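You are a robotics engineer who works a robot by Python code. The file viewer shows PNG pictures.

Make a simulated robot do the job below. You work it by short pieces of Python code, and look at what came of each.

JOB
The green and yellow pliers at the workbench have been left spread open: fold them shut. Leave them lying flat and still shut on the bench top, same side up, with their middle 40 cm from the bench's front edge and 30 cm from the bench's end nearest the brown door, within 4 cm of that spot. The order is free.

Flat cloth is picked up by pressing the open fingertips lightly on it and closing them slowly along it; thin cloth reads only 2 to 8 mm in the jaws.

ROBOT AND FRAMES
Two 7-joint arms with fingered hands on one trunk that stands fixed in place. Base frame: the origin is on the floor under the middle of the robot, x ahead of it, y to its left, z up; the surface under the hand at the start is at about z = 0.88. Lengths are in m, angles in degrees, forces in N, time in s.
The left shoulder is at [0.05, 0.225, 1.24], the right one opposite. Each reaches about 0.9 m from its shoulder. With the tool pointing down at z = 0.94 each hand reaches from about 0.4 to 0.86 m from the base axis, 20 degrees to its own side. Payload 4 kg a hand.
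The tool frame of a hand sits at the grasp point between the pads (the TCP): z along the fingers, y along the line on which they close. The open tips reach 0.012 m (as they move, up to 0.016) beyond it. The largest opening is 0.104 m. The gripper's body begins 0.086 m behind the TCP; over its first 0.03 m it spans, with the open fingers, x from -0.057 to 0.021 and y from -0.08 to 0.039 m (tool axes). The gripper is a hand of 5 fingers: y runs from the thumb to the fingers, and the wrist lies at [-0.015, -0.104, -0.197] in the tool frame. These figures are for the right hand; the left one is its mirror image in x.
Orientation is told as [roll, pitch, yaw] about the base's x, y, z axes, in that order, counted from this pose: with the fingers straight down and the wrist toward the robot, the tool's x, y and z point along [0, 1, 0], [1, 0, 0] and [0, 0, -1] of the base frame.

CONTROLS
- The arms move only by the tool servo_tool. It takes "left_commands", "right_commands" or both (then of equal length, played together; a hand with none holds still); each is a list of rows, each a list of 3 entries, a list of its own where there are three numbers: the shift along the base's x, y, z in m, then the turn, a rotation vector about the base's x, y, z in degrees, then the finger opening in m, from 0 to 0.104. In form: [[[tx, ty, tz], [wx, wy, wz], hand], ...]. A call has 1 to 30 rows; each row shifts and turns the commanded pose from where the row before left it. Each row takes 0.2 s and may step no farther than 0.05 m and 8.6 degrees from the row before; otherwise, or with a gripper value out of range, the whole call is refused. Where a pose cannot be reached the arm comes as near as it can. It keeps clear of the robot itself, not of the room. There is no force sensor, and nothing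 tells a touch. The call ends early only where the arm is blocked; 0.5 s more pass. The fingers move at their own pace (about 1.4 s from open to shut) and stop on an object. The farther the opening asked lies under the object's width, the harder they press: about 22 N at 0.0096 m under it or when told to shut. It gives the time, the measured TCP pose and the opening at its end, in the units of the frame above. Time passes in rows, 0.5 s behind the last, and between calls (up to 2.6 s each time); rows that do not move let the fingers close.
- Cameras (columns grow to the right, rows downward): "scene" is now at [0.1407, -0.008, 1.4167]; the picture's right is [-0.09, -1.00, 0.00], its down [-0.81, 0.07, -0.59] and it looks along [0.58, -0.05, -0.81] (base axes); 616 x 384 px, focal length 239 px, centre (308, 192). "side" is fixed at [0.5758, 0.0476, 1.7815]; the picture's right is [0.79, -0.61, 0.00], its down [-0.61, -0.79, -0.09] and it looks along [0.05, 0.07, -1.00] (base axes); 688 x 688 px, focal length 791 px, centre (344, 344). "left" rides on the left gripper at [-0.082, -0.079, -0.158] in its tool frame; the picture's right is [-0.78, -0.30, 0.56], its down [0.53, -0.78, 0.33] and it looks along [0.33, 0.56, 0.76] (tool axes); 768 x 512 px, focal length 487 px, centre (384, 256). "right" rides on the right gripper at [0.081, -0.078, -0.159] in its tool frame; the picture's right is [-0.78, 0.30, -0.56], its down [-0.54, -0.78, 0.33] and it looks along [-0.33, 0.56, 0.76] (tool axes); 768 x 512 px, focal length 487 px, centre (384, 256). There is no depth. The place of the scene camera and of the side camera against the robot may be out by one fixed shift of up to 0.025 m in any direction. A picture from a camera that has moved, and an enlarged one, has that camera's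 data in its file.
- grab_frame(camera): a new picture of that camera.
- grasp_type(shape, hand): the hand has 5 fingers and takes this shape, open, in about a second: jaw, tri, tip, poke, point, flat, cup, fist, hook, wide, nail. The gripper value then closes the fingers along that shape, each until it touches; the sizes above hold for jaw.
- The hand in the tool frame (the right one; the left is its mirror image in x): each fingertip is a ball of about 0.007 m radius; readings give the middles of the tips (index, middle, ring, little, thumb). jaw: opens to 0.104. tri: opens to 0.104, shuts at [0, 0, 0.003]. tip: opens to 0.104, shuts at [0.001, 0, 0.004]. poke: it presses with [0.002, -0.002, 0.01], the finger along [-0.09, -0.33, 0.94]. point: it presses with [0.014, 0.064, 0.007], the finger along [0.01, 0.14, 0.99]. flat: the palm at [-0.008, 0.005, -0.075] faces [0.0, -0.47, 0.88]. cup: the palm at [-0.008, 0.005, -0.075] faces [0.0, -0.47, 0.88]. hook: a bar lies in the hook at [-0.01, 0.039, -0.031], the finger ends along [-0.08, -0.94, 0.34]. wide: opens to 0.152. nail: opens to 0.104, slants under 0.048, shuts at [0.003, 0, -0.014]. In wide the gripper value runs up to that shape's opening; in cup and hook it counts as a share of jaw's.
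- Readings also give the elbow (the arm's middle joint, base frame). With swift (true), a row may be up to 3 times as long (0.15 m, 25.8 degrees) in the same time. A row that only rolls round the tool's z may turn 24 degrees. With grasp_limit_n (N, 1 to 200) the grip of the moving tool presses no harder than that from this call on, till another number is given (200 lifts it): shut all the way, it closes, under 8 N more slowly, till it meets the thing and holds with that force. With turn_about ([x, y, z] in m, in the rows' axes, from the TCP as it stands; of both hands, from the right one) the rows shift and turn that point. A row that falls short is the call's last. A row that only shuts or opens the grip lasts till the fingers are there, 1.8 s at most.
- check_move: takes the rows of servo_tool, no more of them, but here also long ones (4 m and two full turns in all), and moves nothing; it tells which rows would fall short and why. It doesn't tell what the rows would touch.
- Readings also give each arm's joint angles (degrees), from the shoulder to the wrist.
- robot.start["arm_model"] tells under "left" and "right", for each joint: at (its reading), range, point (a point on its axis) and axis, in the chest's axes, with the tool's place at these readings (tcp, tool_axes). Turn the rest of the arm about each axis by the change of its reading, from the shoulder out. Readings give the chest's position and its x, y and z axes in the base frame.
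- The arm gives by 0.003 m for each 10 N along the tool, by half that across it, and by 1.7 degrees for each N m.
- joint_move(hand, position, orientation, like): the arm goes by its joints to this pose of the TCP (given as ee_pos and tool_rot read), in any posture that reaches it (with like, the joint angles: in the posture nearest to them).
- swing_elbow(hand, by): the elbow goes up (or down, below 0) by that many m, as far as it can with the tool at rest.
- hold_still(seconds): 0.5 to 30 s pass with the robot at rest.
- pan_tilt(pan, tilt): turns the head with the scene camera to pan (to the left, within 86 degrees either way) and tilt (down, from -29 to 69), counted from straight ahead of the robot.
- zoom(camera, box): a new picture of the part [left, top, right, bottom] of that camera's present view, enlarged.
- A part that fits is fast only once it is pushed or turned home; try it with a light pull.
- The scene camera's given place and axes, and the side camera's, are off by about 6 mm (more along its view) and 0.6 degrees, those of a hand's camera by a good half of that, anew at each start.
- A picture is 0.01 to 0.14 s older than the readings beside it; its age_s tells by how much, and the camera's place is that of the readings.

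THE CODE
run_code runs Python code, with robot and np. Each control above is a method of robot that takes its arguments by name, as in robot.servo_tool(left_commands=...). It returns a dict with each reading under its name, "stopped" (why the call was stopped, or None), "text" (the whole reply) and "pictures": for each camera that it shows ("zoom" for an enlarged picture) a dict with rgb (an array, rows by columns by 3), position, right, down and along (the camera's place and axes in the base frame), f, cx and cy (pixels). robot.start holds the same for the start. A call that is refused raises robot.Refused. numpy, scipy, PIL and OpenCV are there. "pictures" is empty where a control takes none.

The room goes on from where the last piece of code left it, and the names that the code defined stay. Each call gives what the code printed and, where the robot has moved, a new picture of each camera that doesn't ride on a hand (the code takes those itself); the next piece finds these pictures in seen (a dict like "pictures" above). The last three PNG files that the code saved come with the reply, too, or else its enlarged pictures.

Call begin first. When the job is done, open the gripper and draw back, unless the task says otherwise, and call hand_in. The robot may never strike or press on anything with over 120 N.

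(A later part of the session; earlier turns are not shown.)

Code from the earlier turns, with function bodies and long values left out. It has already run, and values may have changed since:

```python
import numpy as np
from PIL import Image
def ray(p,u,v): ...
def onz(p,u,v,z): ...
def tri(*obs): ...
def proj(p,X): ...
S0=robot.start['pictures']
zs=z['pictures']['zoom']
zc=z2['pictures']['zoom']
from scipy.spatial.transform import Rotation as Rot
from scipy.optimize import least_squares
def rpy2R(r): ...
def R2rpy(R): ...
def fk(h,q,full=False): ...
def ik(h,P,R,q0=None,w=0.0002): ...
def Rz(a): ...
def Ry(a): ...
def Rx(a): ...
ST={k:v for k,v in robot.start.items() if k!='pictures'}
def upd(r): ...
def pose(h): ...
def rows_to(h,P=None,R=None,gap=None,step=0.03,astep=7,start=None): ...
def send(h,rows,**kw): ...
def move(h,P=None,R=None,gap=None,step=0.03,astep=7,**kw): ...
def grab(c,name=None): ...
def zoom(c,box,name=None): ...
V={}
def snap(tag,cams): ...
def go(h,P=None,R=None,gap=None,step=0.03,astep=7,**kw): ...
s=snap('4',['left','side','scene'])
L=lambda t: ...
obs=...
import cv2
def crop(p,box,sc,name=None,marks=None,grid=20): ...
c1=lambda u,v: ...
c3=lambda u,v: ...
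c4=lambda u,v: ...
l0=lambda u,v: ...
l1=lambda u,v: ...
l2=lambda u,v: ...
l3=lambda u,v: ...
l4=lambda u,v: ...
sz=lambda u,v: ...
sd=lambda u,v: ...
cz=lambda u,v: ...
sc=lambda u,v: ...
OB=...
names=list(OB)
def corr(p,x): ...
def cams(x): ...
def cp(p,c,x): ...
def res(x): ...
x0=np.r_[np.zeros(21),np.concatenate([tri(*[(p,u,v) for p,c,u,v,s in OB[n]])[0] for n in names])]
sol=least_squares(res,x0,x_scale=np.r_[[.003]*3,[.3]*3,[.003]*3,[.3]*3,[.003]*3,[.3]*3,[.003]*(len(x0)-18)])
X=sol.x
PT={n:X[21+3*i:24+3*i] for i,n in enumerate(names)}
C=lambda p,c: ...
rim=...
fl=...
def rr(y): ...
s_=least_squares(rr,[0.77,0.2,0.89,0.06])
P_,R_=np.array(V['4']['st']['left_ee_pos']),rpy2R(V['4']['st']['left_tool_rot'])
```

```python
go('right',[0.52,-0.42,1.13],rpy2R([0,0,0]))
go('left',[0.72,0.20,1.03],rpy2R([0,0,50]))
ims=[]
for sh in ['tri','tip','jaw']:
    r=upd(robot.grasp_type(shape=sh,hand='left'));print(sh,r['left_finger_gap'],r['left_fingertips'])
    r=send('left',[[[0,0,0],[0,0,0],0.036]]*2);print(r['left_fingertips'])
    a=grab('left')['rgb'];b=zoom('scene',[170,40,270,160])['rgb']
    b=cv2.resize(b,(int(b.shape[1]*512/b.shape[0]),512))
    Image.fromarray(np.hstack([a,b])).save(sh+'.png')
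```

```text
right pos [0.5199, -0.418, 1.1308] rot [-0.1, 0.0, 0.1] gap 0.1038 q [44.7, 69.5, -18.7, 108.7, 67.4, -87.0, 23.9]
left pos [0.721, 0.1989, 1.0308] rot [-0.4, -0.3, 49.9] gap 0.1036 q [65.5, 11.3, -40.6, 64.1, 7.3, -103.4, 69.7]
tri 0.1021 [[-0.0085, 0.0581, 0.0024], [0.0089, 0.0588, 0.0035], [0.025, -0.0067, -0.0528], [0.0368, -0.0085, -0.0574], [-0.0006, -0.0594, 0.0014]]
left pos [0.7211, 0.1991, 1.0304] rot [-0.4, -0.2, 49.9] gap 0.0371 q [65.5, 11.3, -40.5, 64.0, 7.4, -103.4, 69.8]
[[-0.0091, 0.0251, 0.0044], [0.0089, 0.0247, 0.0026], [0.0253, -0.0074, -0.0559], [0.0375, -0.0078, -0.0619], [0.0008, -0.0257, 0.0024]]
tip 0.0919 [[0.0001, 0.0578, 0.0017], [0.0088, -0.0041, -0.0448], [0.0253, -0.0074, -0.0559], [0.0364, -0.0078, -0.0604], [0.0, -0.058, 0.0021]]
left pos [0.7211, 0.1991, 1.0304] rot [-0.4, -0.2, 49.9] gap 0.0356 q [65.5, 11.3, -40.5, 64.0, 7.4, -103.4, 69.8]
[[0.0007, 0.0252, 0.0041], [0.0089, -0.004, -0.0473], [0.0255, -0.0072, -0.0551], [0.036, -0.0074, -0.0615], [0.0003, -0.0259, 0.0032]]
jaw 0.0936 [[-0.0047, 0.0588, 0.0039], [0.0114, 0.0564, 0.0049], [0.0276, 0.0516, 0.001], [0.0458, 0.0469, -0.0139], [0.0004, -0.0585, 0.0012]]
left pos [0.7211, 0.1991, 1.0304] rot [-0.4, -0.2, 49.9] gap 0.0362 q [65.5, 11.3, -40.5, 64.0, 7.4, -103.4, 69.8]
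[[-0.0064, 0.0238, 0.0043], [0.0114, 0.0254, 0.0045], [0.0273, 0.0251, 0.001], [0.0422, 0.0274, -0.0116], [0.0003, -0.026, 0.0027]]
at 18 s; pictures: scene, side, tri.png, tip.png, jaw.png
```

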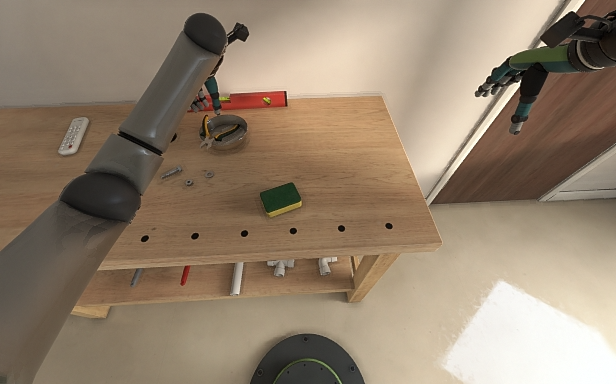

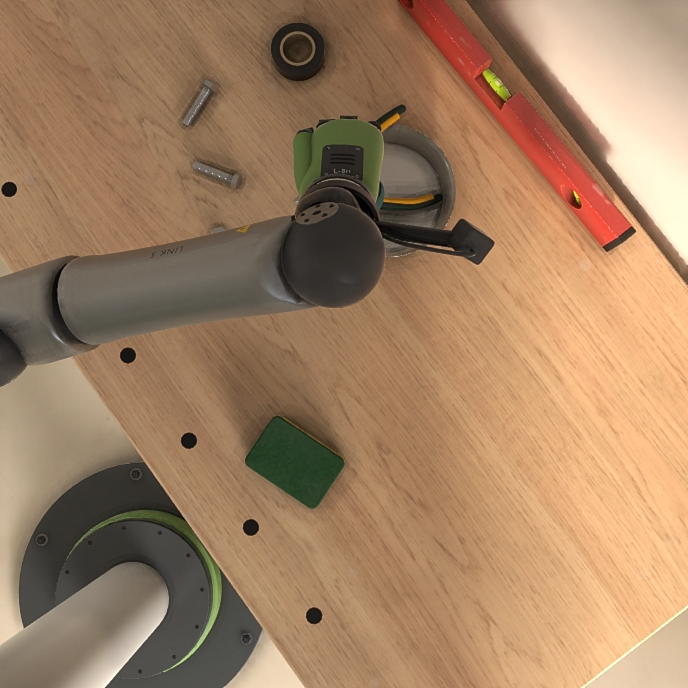

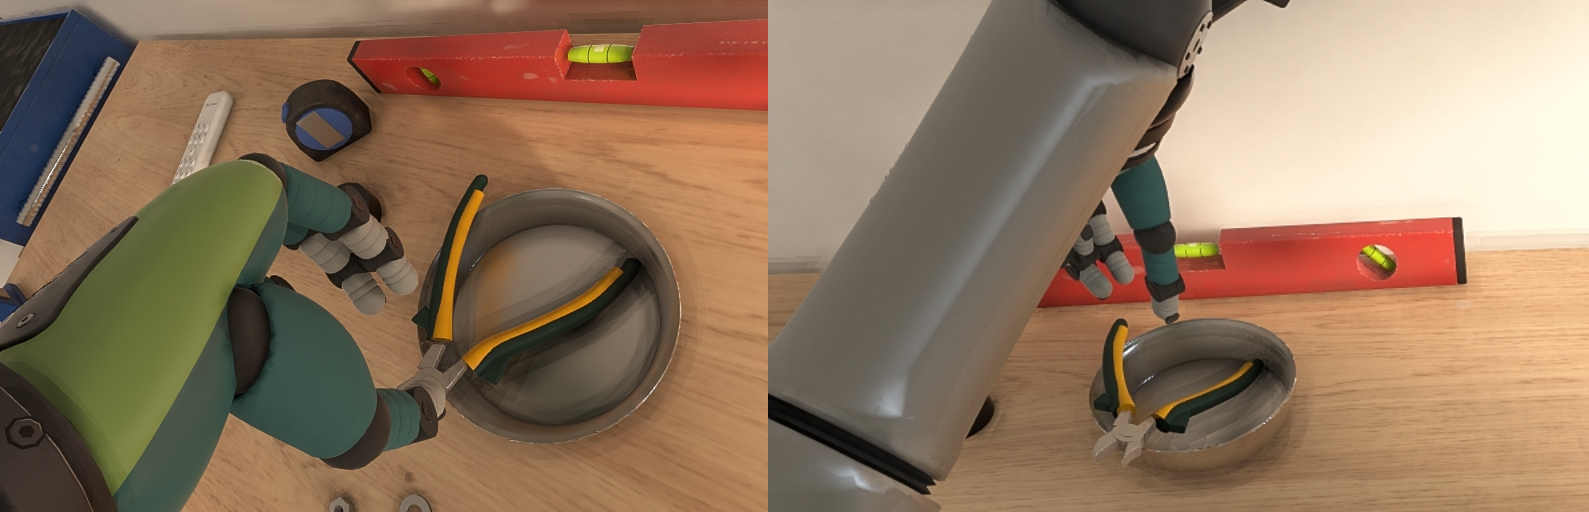

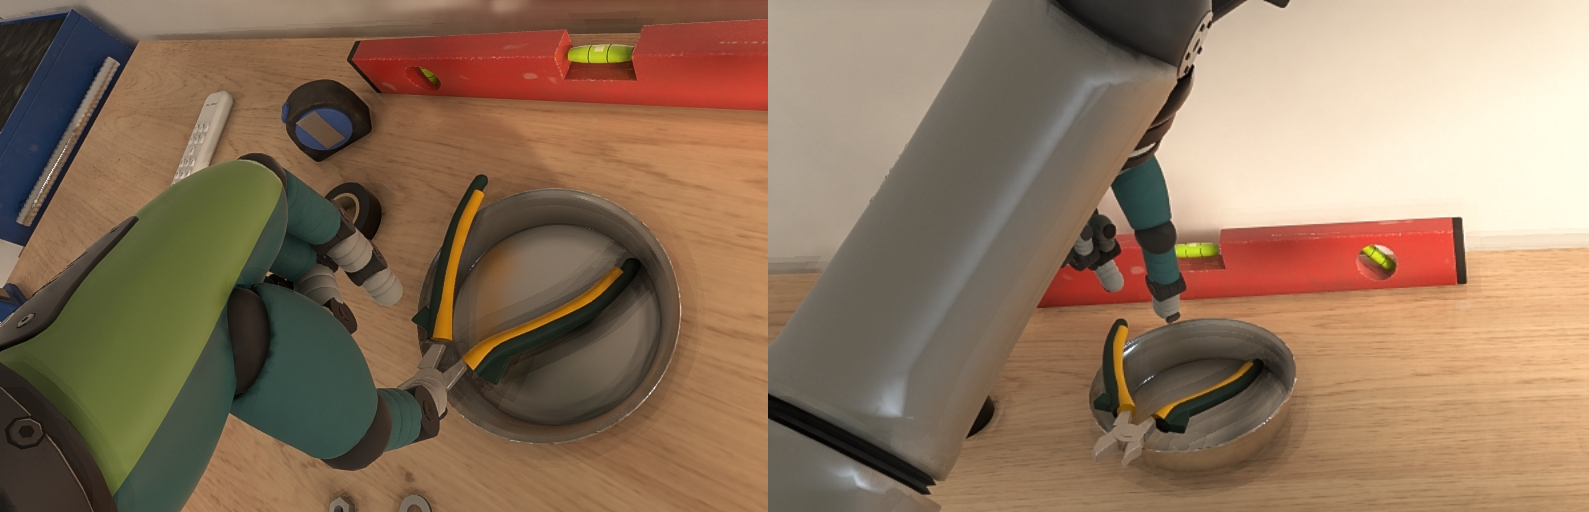

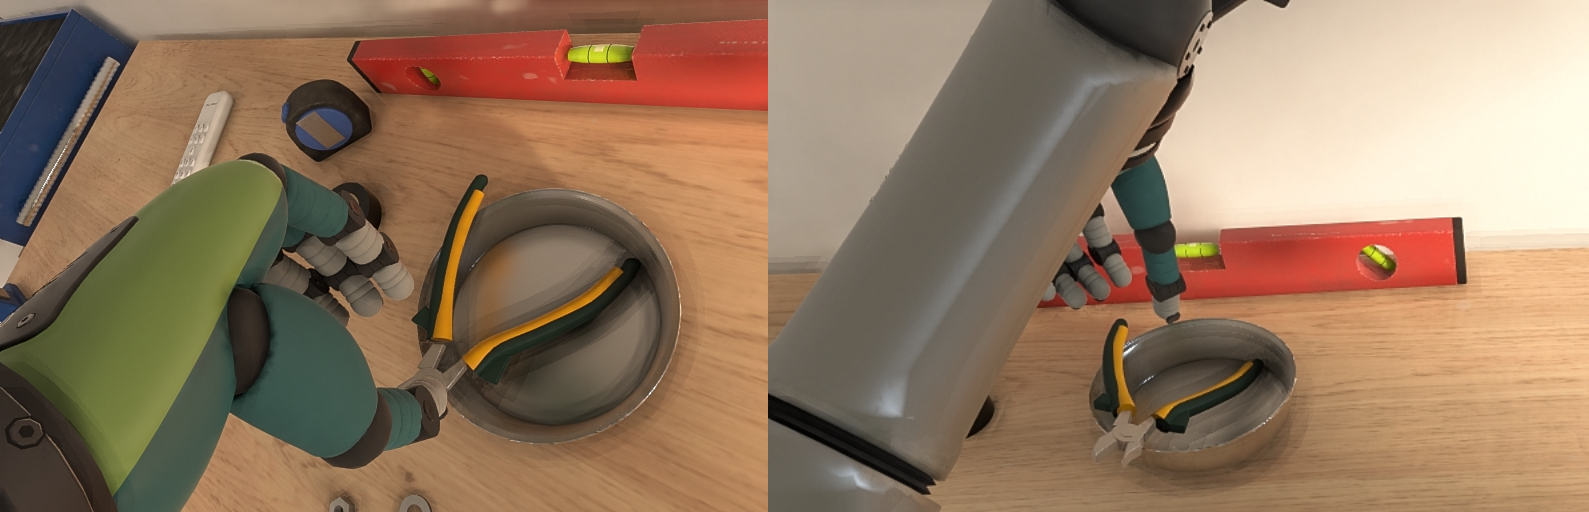

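```python
un=lambda v:np.array(v)/np.linalg.norm(v)
piv=PT['pivot']-0.005*np.array([0.09,-0.27,0.96])
n=un(np.cross(PT['tipB']-piv,PT['tipA']-piv));b=un(un(PT['tipB']-piv)+un(PT['tipA']-piv));lat=np.cross(n,b)
print(piv,n,b,lat)
for k in ['pivot','tipA','tipB','jaw1','jaw2','gA','gB','yA','yB']: d=PT[k]-piv;print(k,np.array([d@b,d@lat,d@n]))
def rect(p,O,ex,ey,xr,yr,res=0.00025,grid=0.01):
    xs=np.arange(xr[0],xr[1],res);ys=np.arange(yr[1],yr[0],-res)
    XX,YY=np.meshgrid(xs,ys);W=O+XX[...,None]*ex+YY[...,None]*ey-p['position']
    zz=W@p['along'];u=p['cx']+p['f']*(W@p['right'])/zz-0.5;v=p['cy']+p['f']*(W@p['down'])/zz-0.5
    im=cv2.remap(np.ascontiguousarray(p['rgb']),u.astype('f4'),v.astype('f4'),cv2.INTER_LINEAR)
    ov=im.copy()
    for x in np.arange(np.ceil(xr[0]/grid)*grid,xr[1],grid):
        i=int(round((x-xr[0])/res));cv2.line(ov,(i,0),(i,im.shape[0]),(0,255,255),1);cv2.putText(im,'%d'%round(x*100),(i+2,12),0,0.4,(255,255,255),1)
    for y in np.arange(np.ceil(yr[0]/grid)*grid,yr[1],grid):
        j=int(round((yr[1]-y)/res));cv2.line(ov,(0,j),(im.shape[1],j),(0,255,255),1);cv2.putText(im,'%d'%round(y*100),(2,j-2),0,0.4,(255,255,255),1)
    return cv2.addWeighted(im,0.75,ov,0.25,0)
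a1=rect(C(L('4'),'left'),piv,b,lat,(-0.04,0.15),(-0.08,0.08));a2=rect(C(zs,'side'),piv,b,lat,(-0.04,0.15),(-0.08,0.08))
Image.fromarray(np.hstack([a1,a2])).save('rect.png')
```

```text
[0.6981 0.2372 0.9291] [ 0.0854 -0.2647  0.9605] [ 0.9741 -0.1805 -0.1364] [0.2094 0.9473 0.2424]
pivot [ 0.    -0.     0.005]
tipA [0.1264 0.0534 0.    ]
tipB [ 0.1246 -0.0526  0.    ]
jaw1 [-0.0288  0.0102 -0.0029]
jaw2 [-0.0287 -0.007  -0.0017]
gA [0.0242 0.0329 0.0017]
gB [ 0.0246 -0.03   -0.0004]
yA [0.1172 0.0511 0.0044]
yB [ 0.1172 -0.0506  0.0039]
at 18 s; pictures: rect.png
```

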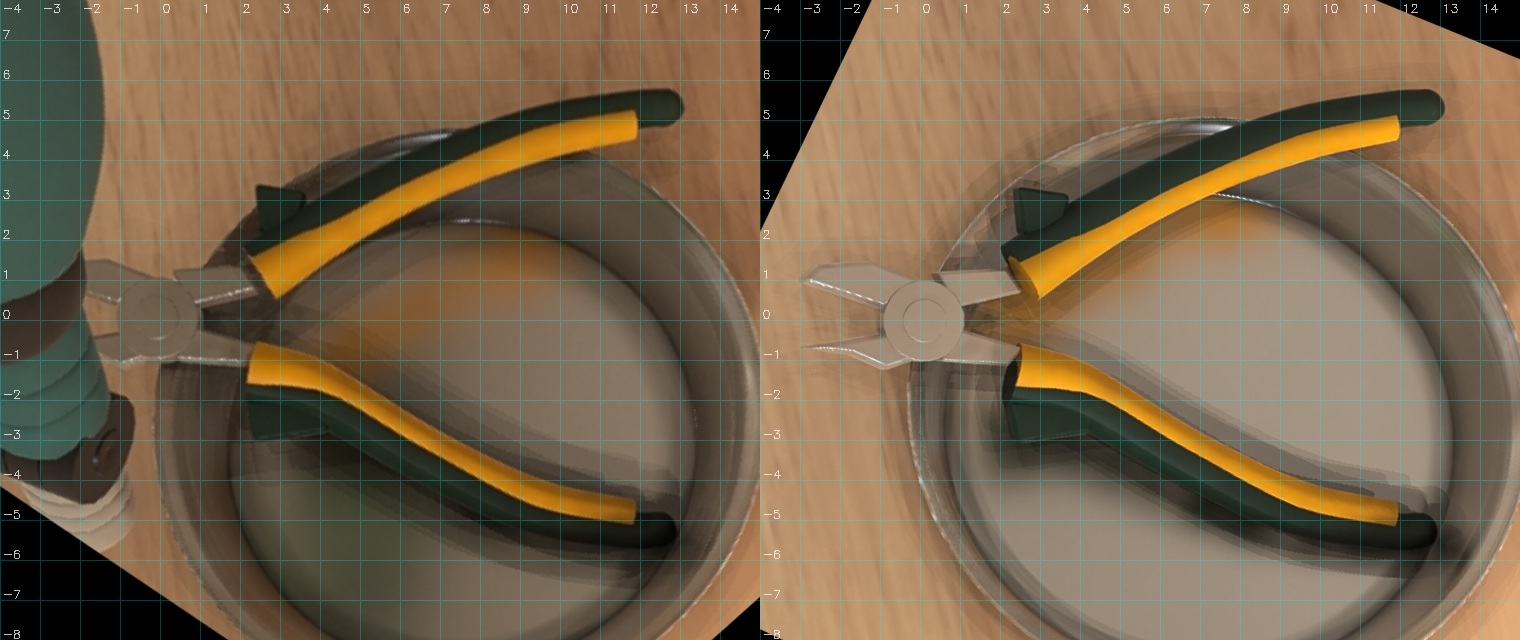

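```python
ang=np.radians(-29)
dB=np.cos(ang)*b+np.sin(ang)*lat
ty=np.cross(n,dB);tz=-n;tx=np.cross(ty,tz)
RG=np.array([tx,ty,tz]).T
G=piv+0.055*b-0.0285*lat+0.001*n
print(G,R2rpy(RG))
for d in [0,0.03,0.06,0.1]:
    print(ik('left',G+d*n,RG,ST['left_joint angles']))
r=upd(robot.grasp_type(shape='tri',hand='left'))
send('left',[[[0,0,0],[0,0,0],0.036]]*2)
go('left',G+0.05*n,RG,step=0.02,astep=5)
print(ST['left_fingertips'])
p=grab('left')
pc=C(p,'left');P_,R_=pose('left')
mk=[(*proj(pc,G+RG@np.array(t)),(0,255,0)) for t in np.array(ST['left_fingertips'])[[0,1,4]]]+[(*proj(pc,G),(255,0,0))]
crop(p,(250,100,768,512),2,'c.png',mk,50)
a1=rect(C(L('1'),'left'),piv,b,lat,(-0.04,0.15),(-0.08,0.08));a2=rect(C(L('2'),'left'),piv,b,lat,(-0.04,0.15),(-0.08,0.08))
Image.fromarray(np.hstack([a1,a2])).save('rect.png')
```

```text
[0.7458 0.2    0.9157] [13.8488 -8.3893 48.5084]
(array([ 66.9517,  -0.4328, -51.0097,  32.3503,  -1.6996, -88.19  ,
        71.0455]), np.float64(0.00013487331176288182), np.float64(3.570450099280891e-05))
(array([ 69.0548,  -0.8209, -50.6835,  33.4594,  -1.1901, -90.8935,
        69.6486]), np.float64(0.00012416586200611373), np.float64(3.4094329560486305e-05))
(array([ 71.4814,  -1.571 , -50.3349,  33.5572,  -0.7157, -93.0906,
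        68.2832]), np.float64(0.00012294389632643395), np.float64(3.5066858277393e-05))
(array([ 75.2163,  -3.1147, -49.8194,  32.1168,  -0.1351, -95.2156,
        66.4934]), np.float64(0.00013595617739459108), np.float64(4.051402064171618e-05))
left pos [0.7211, 0.1991, 1.0304] rot [-0.4, -0.2, 49.9] gap 0.0354 q [65.5, 11.3, -40.5, 64.0, 7.4, -103.4, 69.8]
left pos [0.7495, 0.1881, 0.9641] rot [13.7, -8.3, 48.7] gap 0.0355 q [71.1, -2.0, -50.2, 31.6, -1.1, -91.4, 68.8]
[[-0.0095, 0.0246, 0.0044], [0.0087, 0.0254, 0.0047], [0.0255, -0.0067, -0.0546], [0.0373, -0.0086, -0.0619], [0.0, -0.0261, 0.0029]]
at 22 s; pictures: scene, side, c.png, rect.png
```

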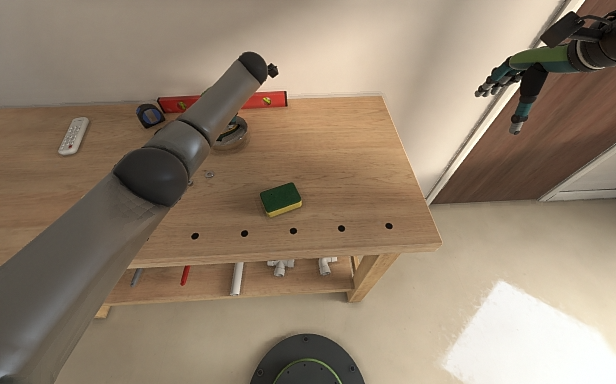

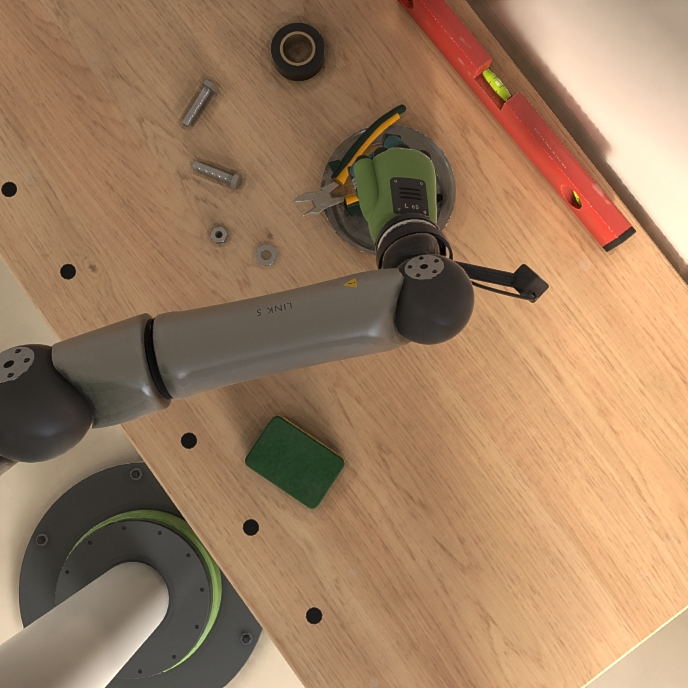

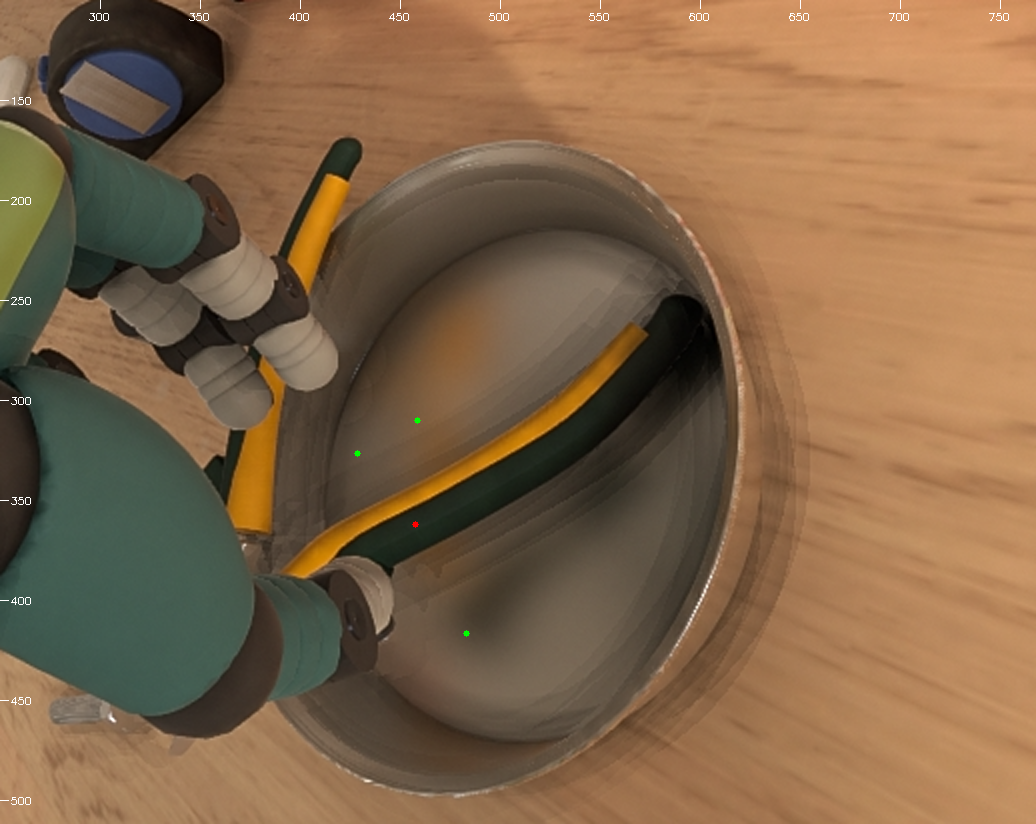

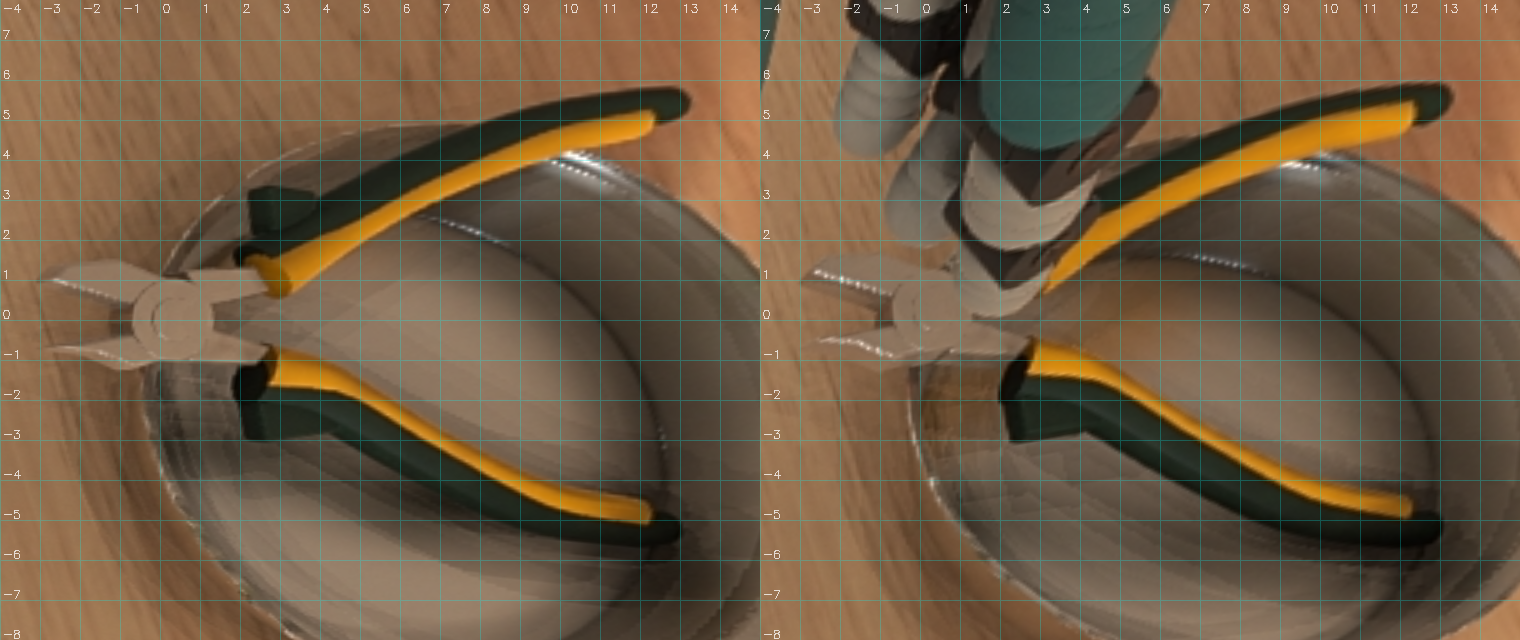

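```python
go('left',G+0.012*n,RG,step=0.012)
go('left',G,RG,step=0.005)
p=grab('left');pc=C(p,'left');P_,R_=pose('left')
mk=[(*proj(pc,P_+R_@np.array(t)),(0,255,0)) for t in np.array(ST['left_fingertips'])[[0,1,4]]]+[(*proj(pc,G),(255,0,0))]+[(*proj(pc,PT[k]),(0,0,255)) for k in ['tipA','tipB','gA','gB']]
crop(p,(250,50,768,512),2,'c.png',mk,50);print(ST['left_fingertips'])
```

```text
left pos [0.7461, 0.1956, 0.9271] rot [14.1, -8.8, 48.6] gap 0.0355 q [68.8, -1.1, -53.5, 31.0, 0.5, -88.7, 71.5]
left pos [0.7467, 0.2006, 0.9171] rot [13.8, -8.2, 48.6] gap 0.0355 q [67.9, -0.7, -53.2, 30.8, 0.5, -87.4, 71.8]
[[-0.0095, 0.0246, 0.0044], [0.0087, 0.0254, 0.0047], [0.0255, -0.0067, -0.0546], [0.0373, -0.0086, -0.0619], [0.0, -0.0261, 0.0029]]
at 24 s; pictures: scene, side, c.png
```

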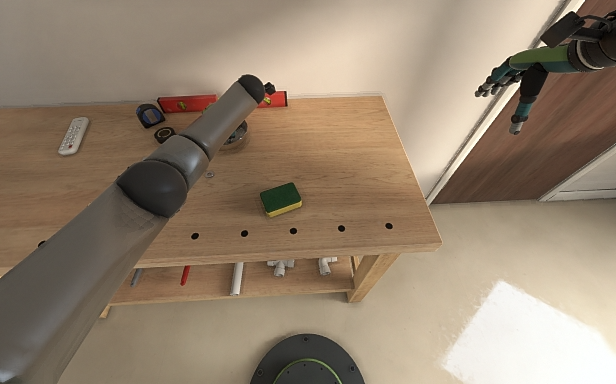

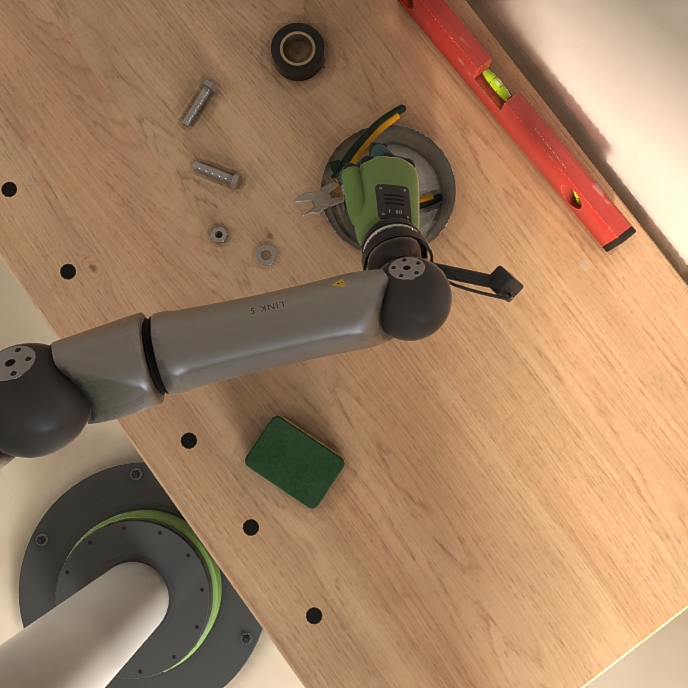

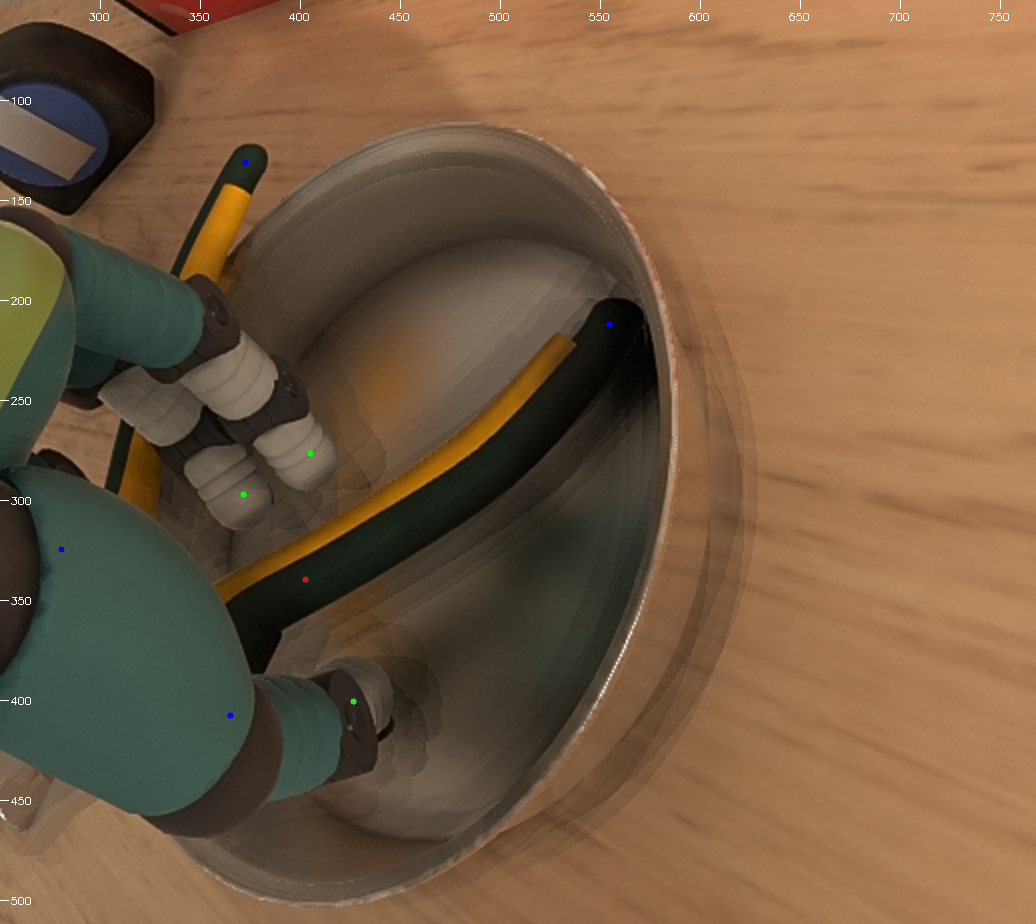

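```python
send('left',[[list(-0.001*n),[0,0,0],0.028],[[0,0,0],[0,0,0],0.020]])
print(ST['left_fingertips'])
send('left',[[[0,0,0],[0,0,0],0.0]]*3,grasp_limit_n=20)
def show(h='left',box=(250,50,768,512),pts=(),name='c.png',sc=2):
    p=grab(h);pc=C(p,h) if h=='left' else p;P_,R_=pose(h)
    mk=[(*proj(pc,P_+R_@np.array(t)),(0,255,0)) for t in np.array(ST[h+'_fingertips'])[[0,1,4]]]+[(*proj(pc,k),(0,0,255)) for k in pts]
    crop(p,box,sc,name,mk,50);print(ST[h+'_fingertips']);return pc
pc=show(pts=[PT[k] for k in ['tipA','tipB','gA','gB']])
```

```text
left pos [0.7457, 0.2008, 0.9154] rot [13.8, -8.3, 48.6] gap 0.0202 q [67.9, -0.7, -53.2, 30.5, 0.5, -87.2, 71.9]
[[-0.0088, 0.0158, 0.0032], [0.0084, 0.0168, 0.0038], [0.0251, -0.0074, -0.0557], [0.0354, -0.0078, -0.0623], [-0.0006, -0.0182, 0.0022]]
left pos [0.7457, 0.2008, 0.9151] rot [13.8, -8.3, 48.6] gap 0.0041 q [67.9, -0.7, -53.2, 30.5, 0.5, -87.2, 71.9]
[[-0.0093, 0.0094, 0.0038], [0.0091, 0.0101, 0.0049], [0.0254, -0.0069, -0.0602], [0.0363, -0.0081, -0.0658], [-0.0001, -0.0077, 0.0035]]
at 27 s; pictures: scene, side, c.png
```

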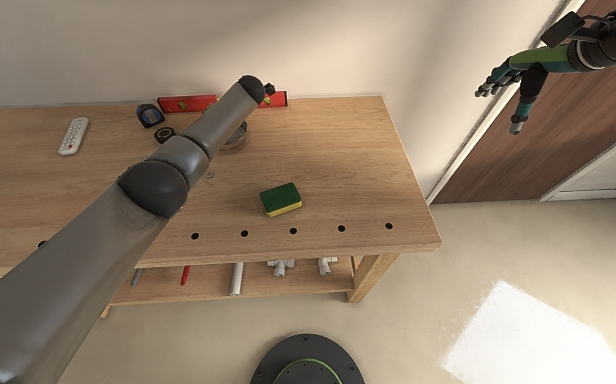

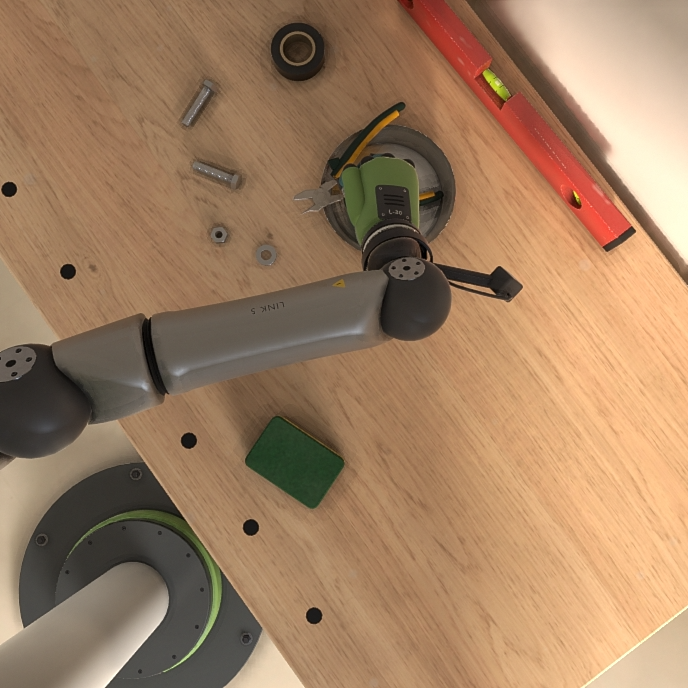

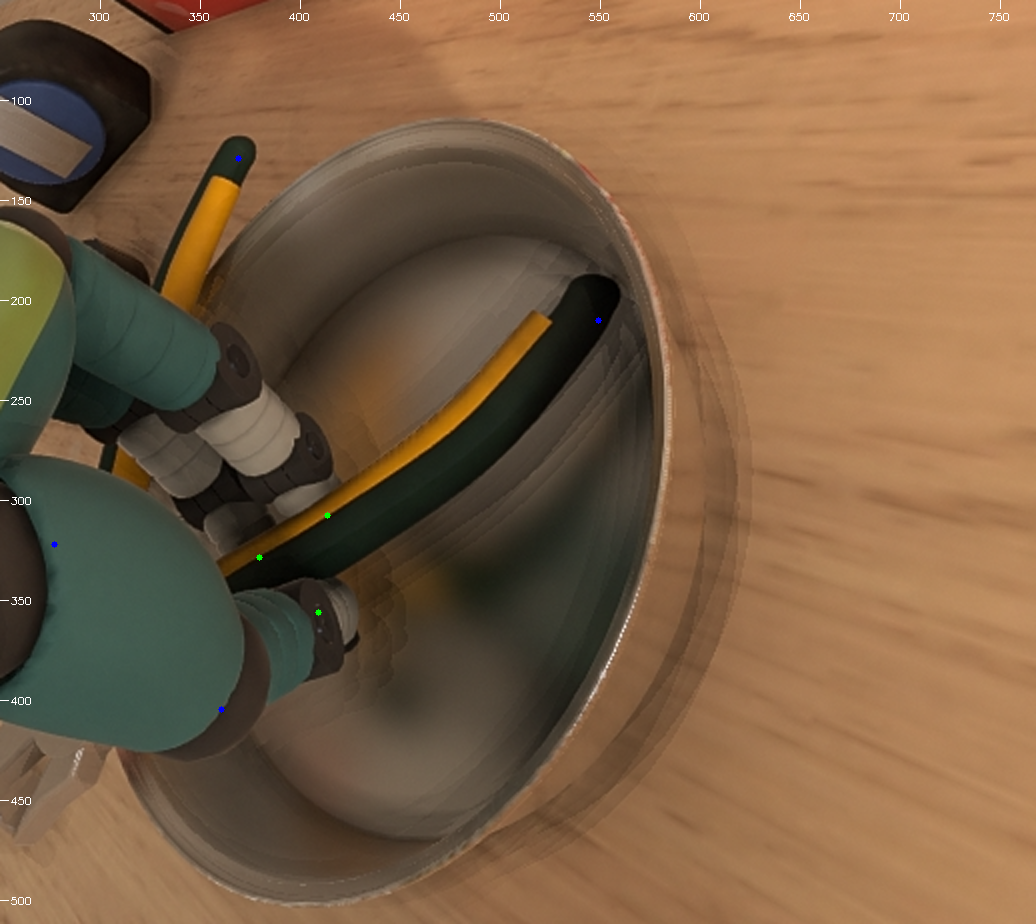

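```python
z_a=zoom('side',[280,90,470,280])
send('left',[[[0,0,0.004],[0,0,0],0.0]]*3)
pc=show(pts=[PT[k] for k in ['tipA','tipB','gA','gB']])
z_b=zoom('side',[280,90,470,280])
Image.fromarray(np.hstack([z_a['rgb'],z_b['rgb']])).save('z.png')
```

```text
left pos [0.7468, 0.2007, 0.9285] rot [13.7, -8.2, 48.6] gap 0.0041 q [68.2, 0.1, -52.8, 32.8, 0.6, -89.0, 71.1]
[[-0.0093, 0.0094, 0.0038], [0.0091, 0.0101, 0.0049], [0.0248, -0.0043, -0.0642], [0.0373, -0.0059, -0.0705], [0.0002, -0.0077, 0.0024]]
at 28 s; pictures: scene, side, c.png, z.png
```

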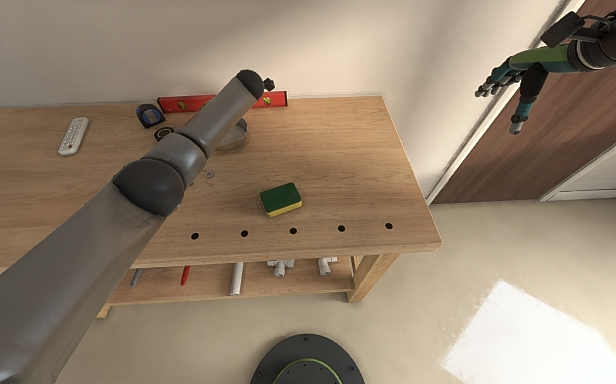

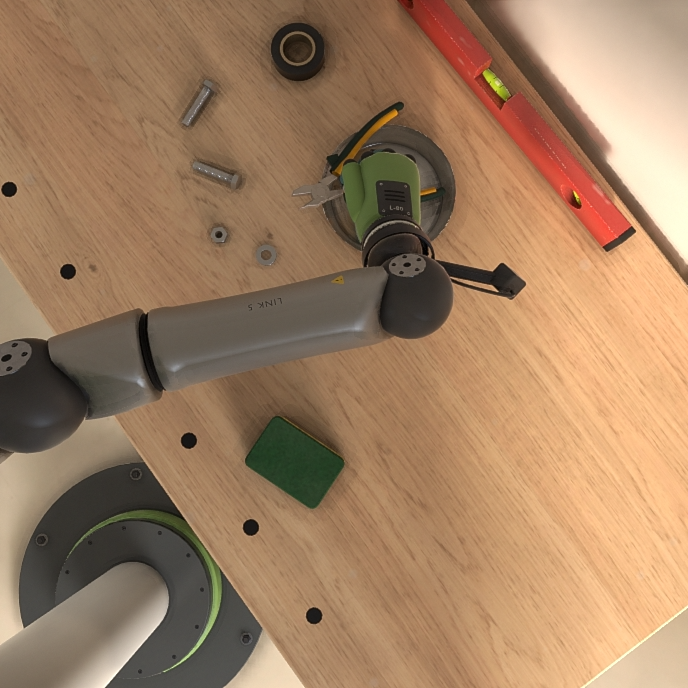

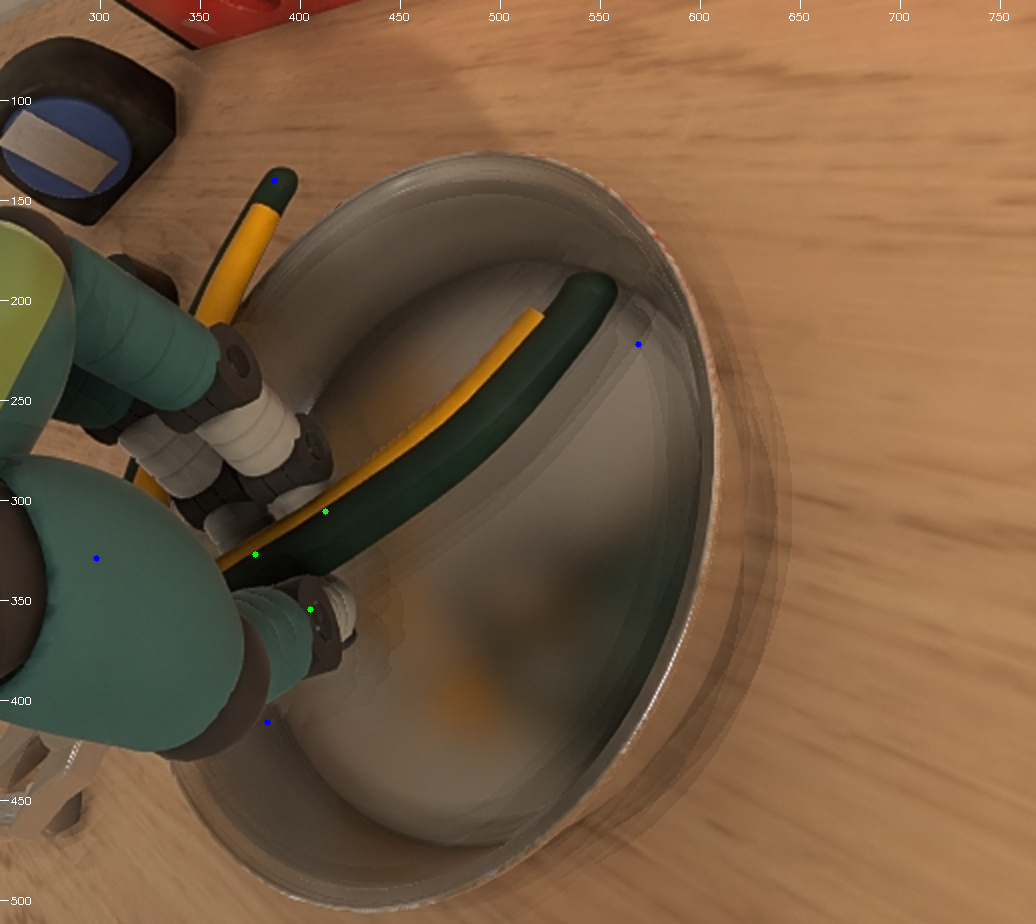

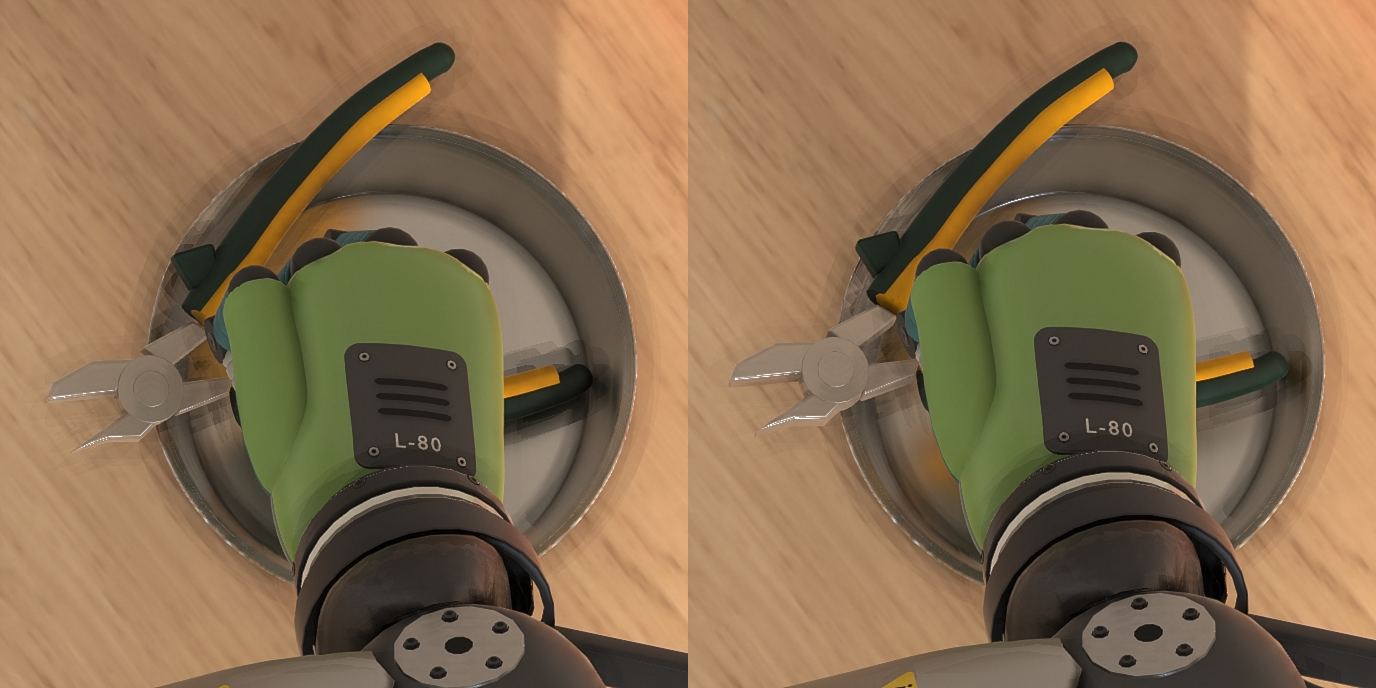

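```python
pb=pc;zb=C(z_b,'side')
print('tipA',tri((pb,250+281/2,50+184/2),(zb,1122-688,57)))
print('tipB',tri((pb,250+592/2,50+294/2),(zb,1272-688,367)))
print('yA',tri((pb,250+255/2,50+203/2),(zb,1106-688,69)))
print('yB',tri((pb,250+544/2,50+316/2),(zb,1254-688,368)))
q=zoom('scene',[180,100,270,165],'z2.png')
p=grab('left','l.png')
print(robot.servo_tool.__doc__)
```

```text
tipA (array([0.834 , 0.2704, 0.9193]), [0.00017118733667206883, 0.00017118733667241876])
tipB (array([0.8119, 0.1666, 0.9139]), [0.0005533436412166409, 0.0005533436412167505])
yA (array([0.8259, 0.2688, 0.9256]), [5.520285546219074e-05, 5.5202855462133746e-05])
yB (array([0.805 , 0.1688, 0.9214]), [0.00020339000237267878, 0.00020339000237280314])
None
at 28 s; pictures: z2.png, l.png
```

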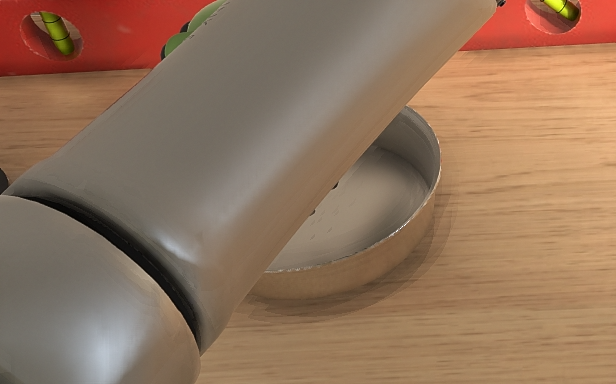

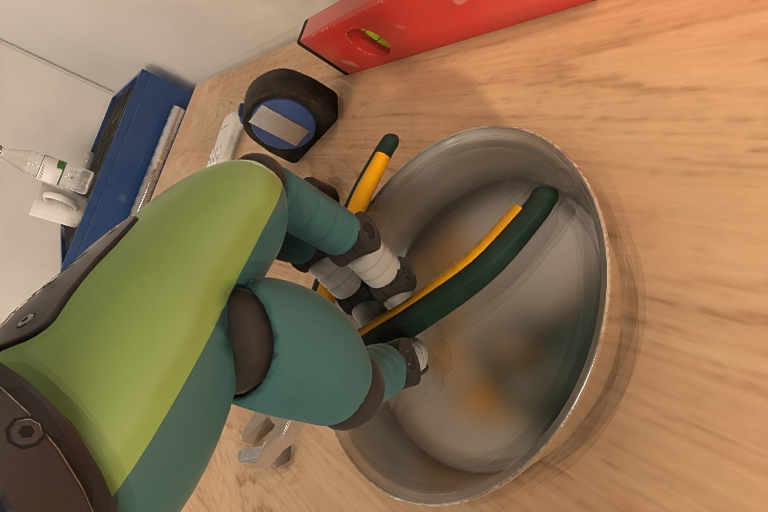

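```python
send('left',[[[0,0,0.004],[0,0,0],0.0]]*2)
pc=show(pts=[])
z_c=zoom('side',[280,90,470,280])
Image.fromarray(np.hstack([z_b['rgb'],z_c['rgb']])).save('z.png')
```

```text
left pos [0.7465, 0.2008, 0.9355] rot [13.7, -8.2, 48.6] gap 0.0045 q [68.5, 0.3, -52.6, 33.8, 0.7, -90.0, 70.6]
[[-0.0093, 0.0094, 0.0038], [0.0091, 0.0101, 0.0049], [0.0248, -0.0043, -0.0642], [0.0373, -0.0059, -0.0705], [-0.001, -0.0073, 0.0026]]
at 29 s; pictures: scene, side, c.png, z.png
```

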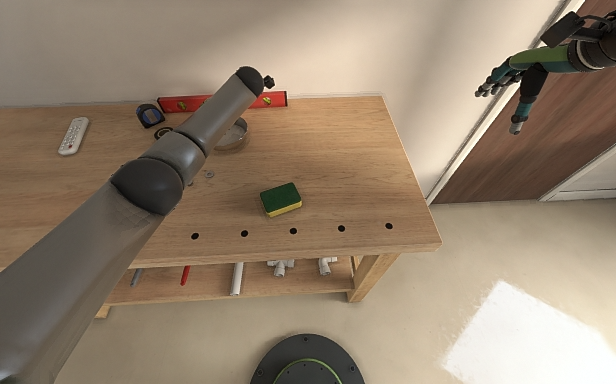

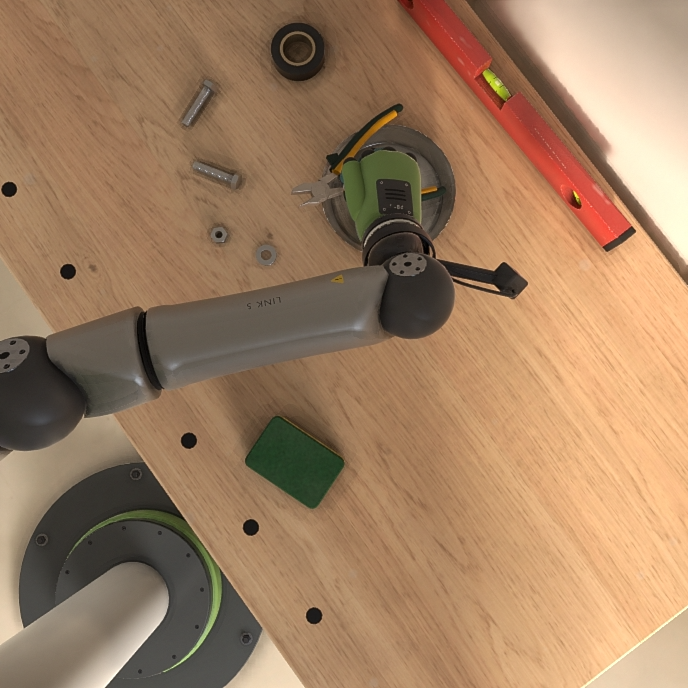

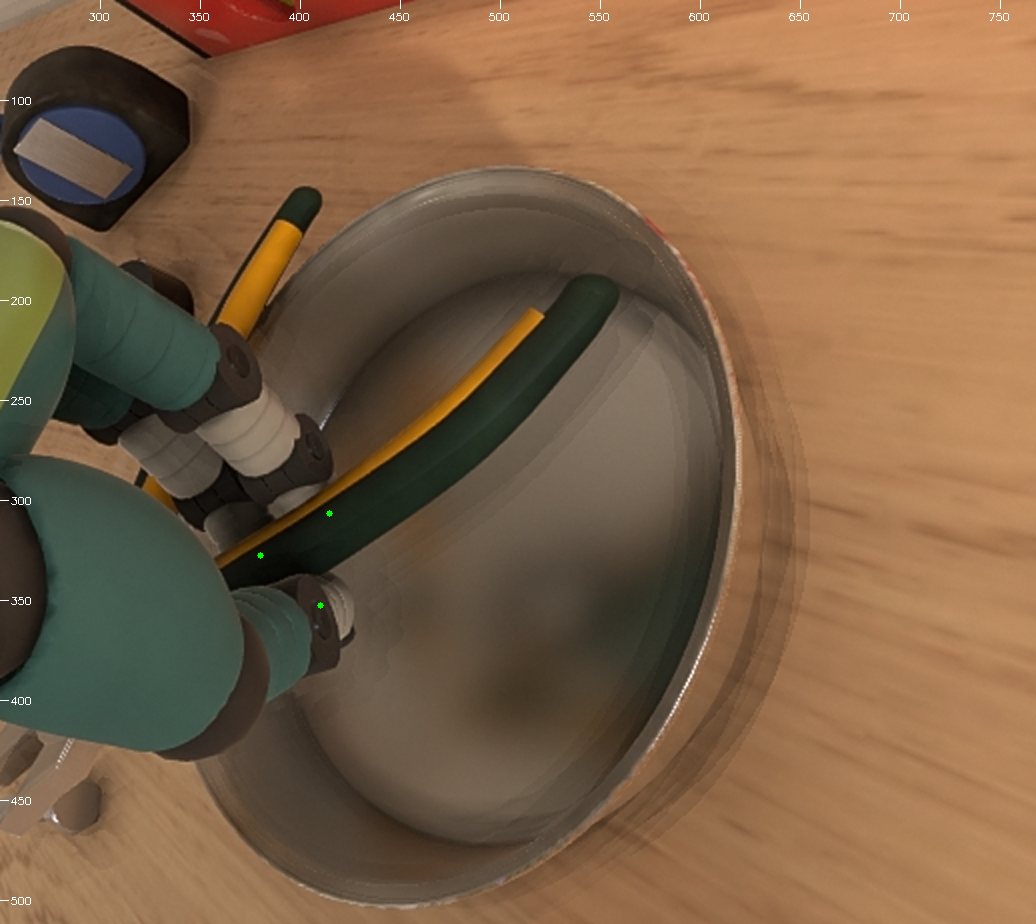

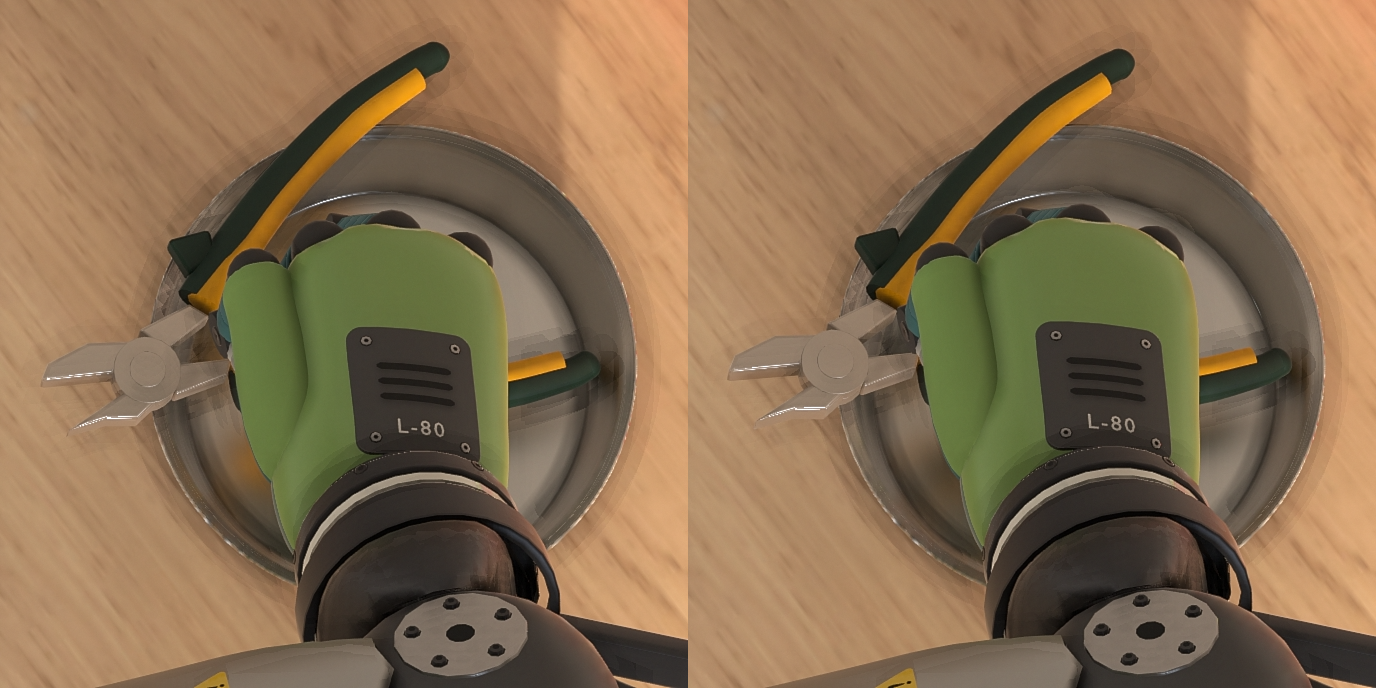

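```python
P_,R_=pose('left')
go('left',P_,rpy2R([0,0,50.5]),astep=2.5)
pc=show(pts=[])
z_d=zoom('side',[270,80,480,290],'z.png')
```

```text
left pos [0.7464, 0.2013, 0.9355] rot [0.3, 0.1, 50.2] gap 0.0006 q [63.4, 7.9, -44.3, 48.6, 6.8, -89.0, 73.3]
[[-0.0086, 0.0041, 0.0032], [0.0092, 0.0044, 0.0018], [0.0247, -0.0072, -0.0579], [0.0364, -0.0088, -0.0639], [0.0002, -0.0021, 0.0017]]
at 31 s; pictures: scene, side, c.png, z.png
```

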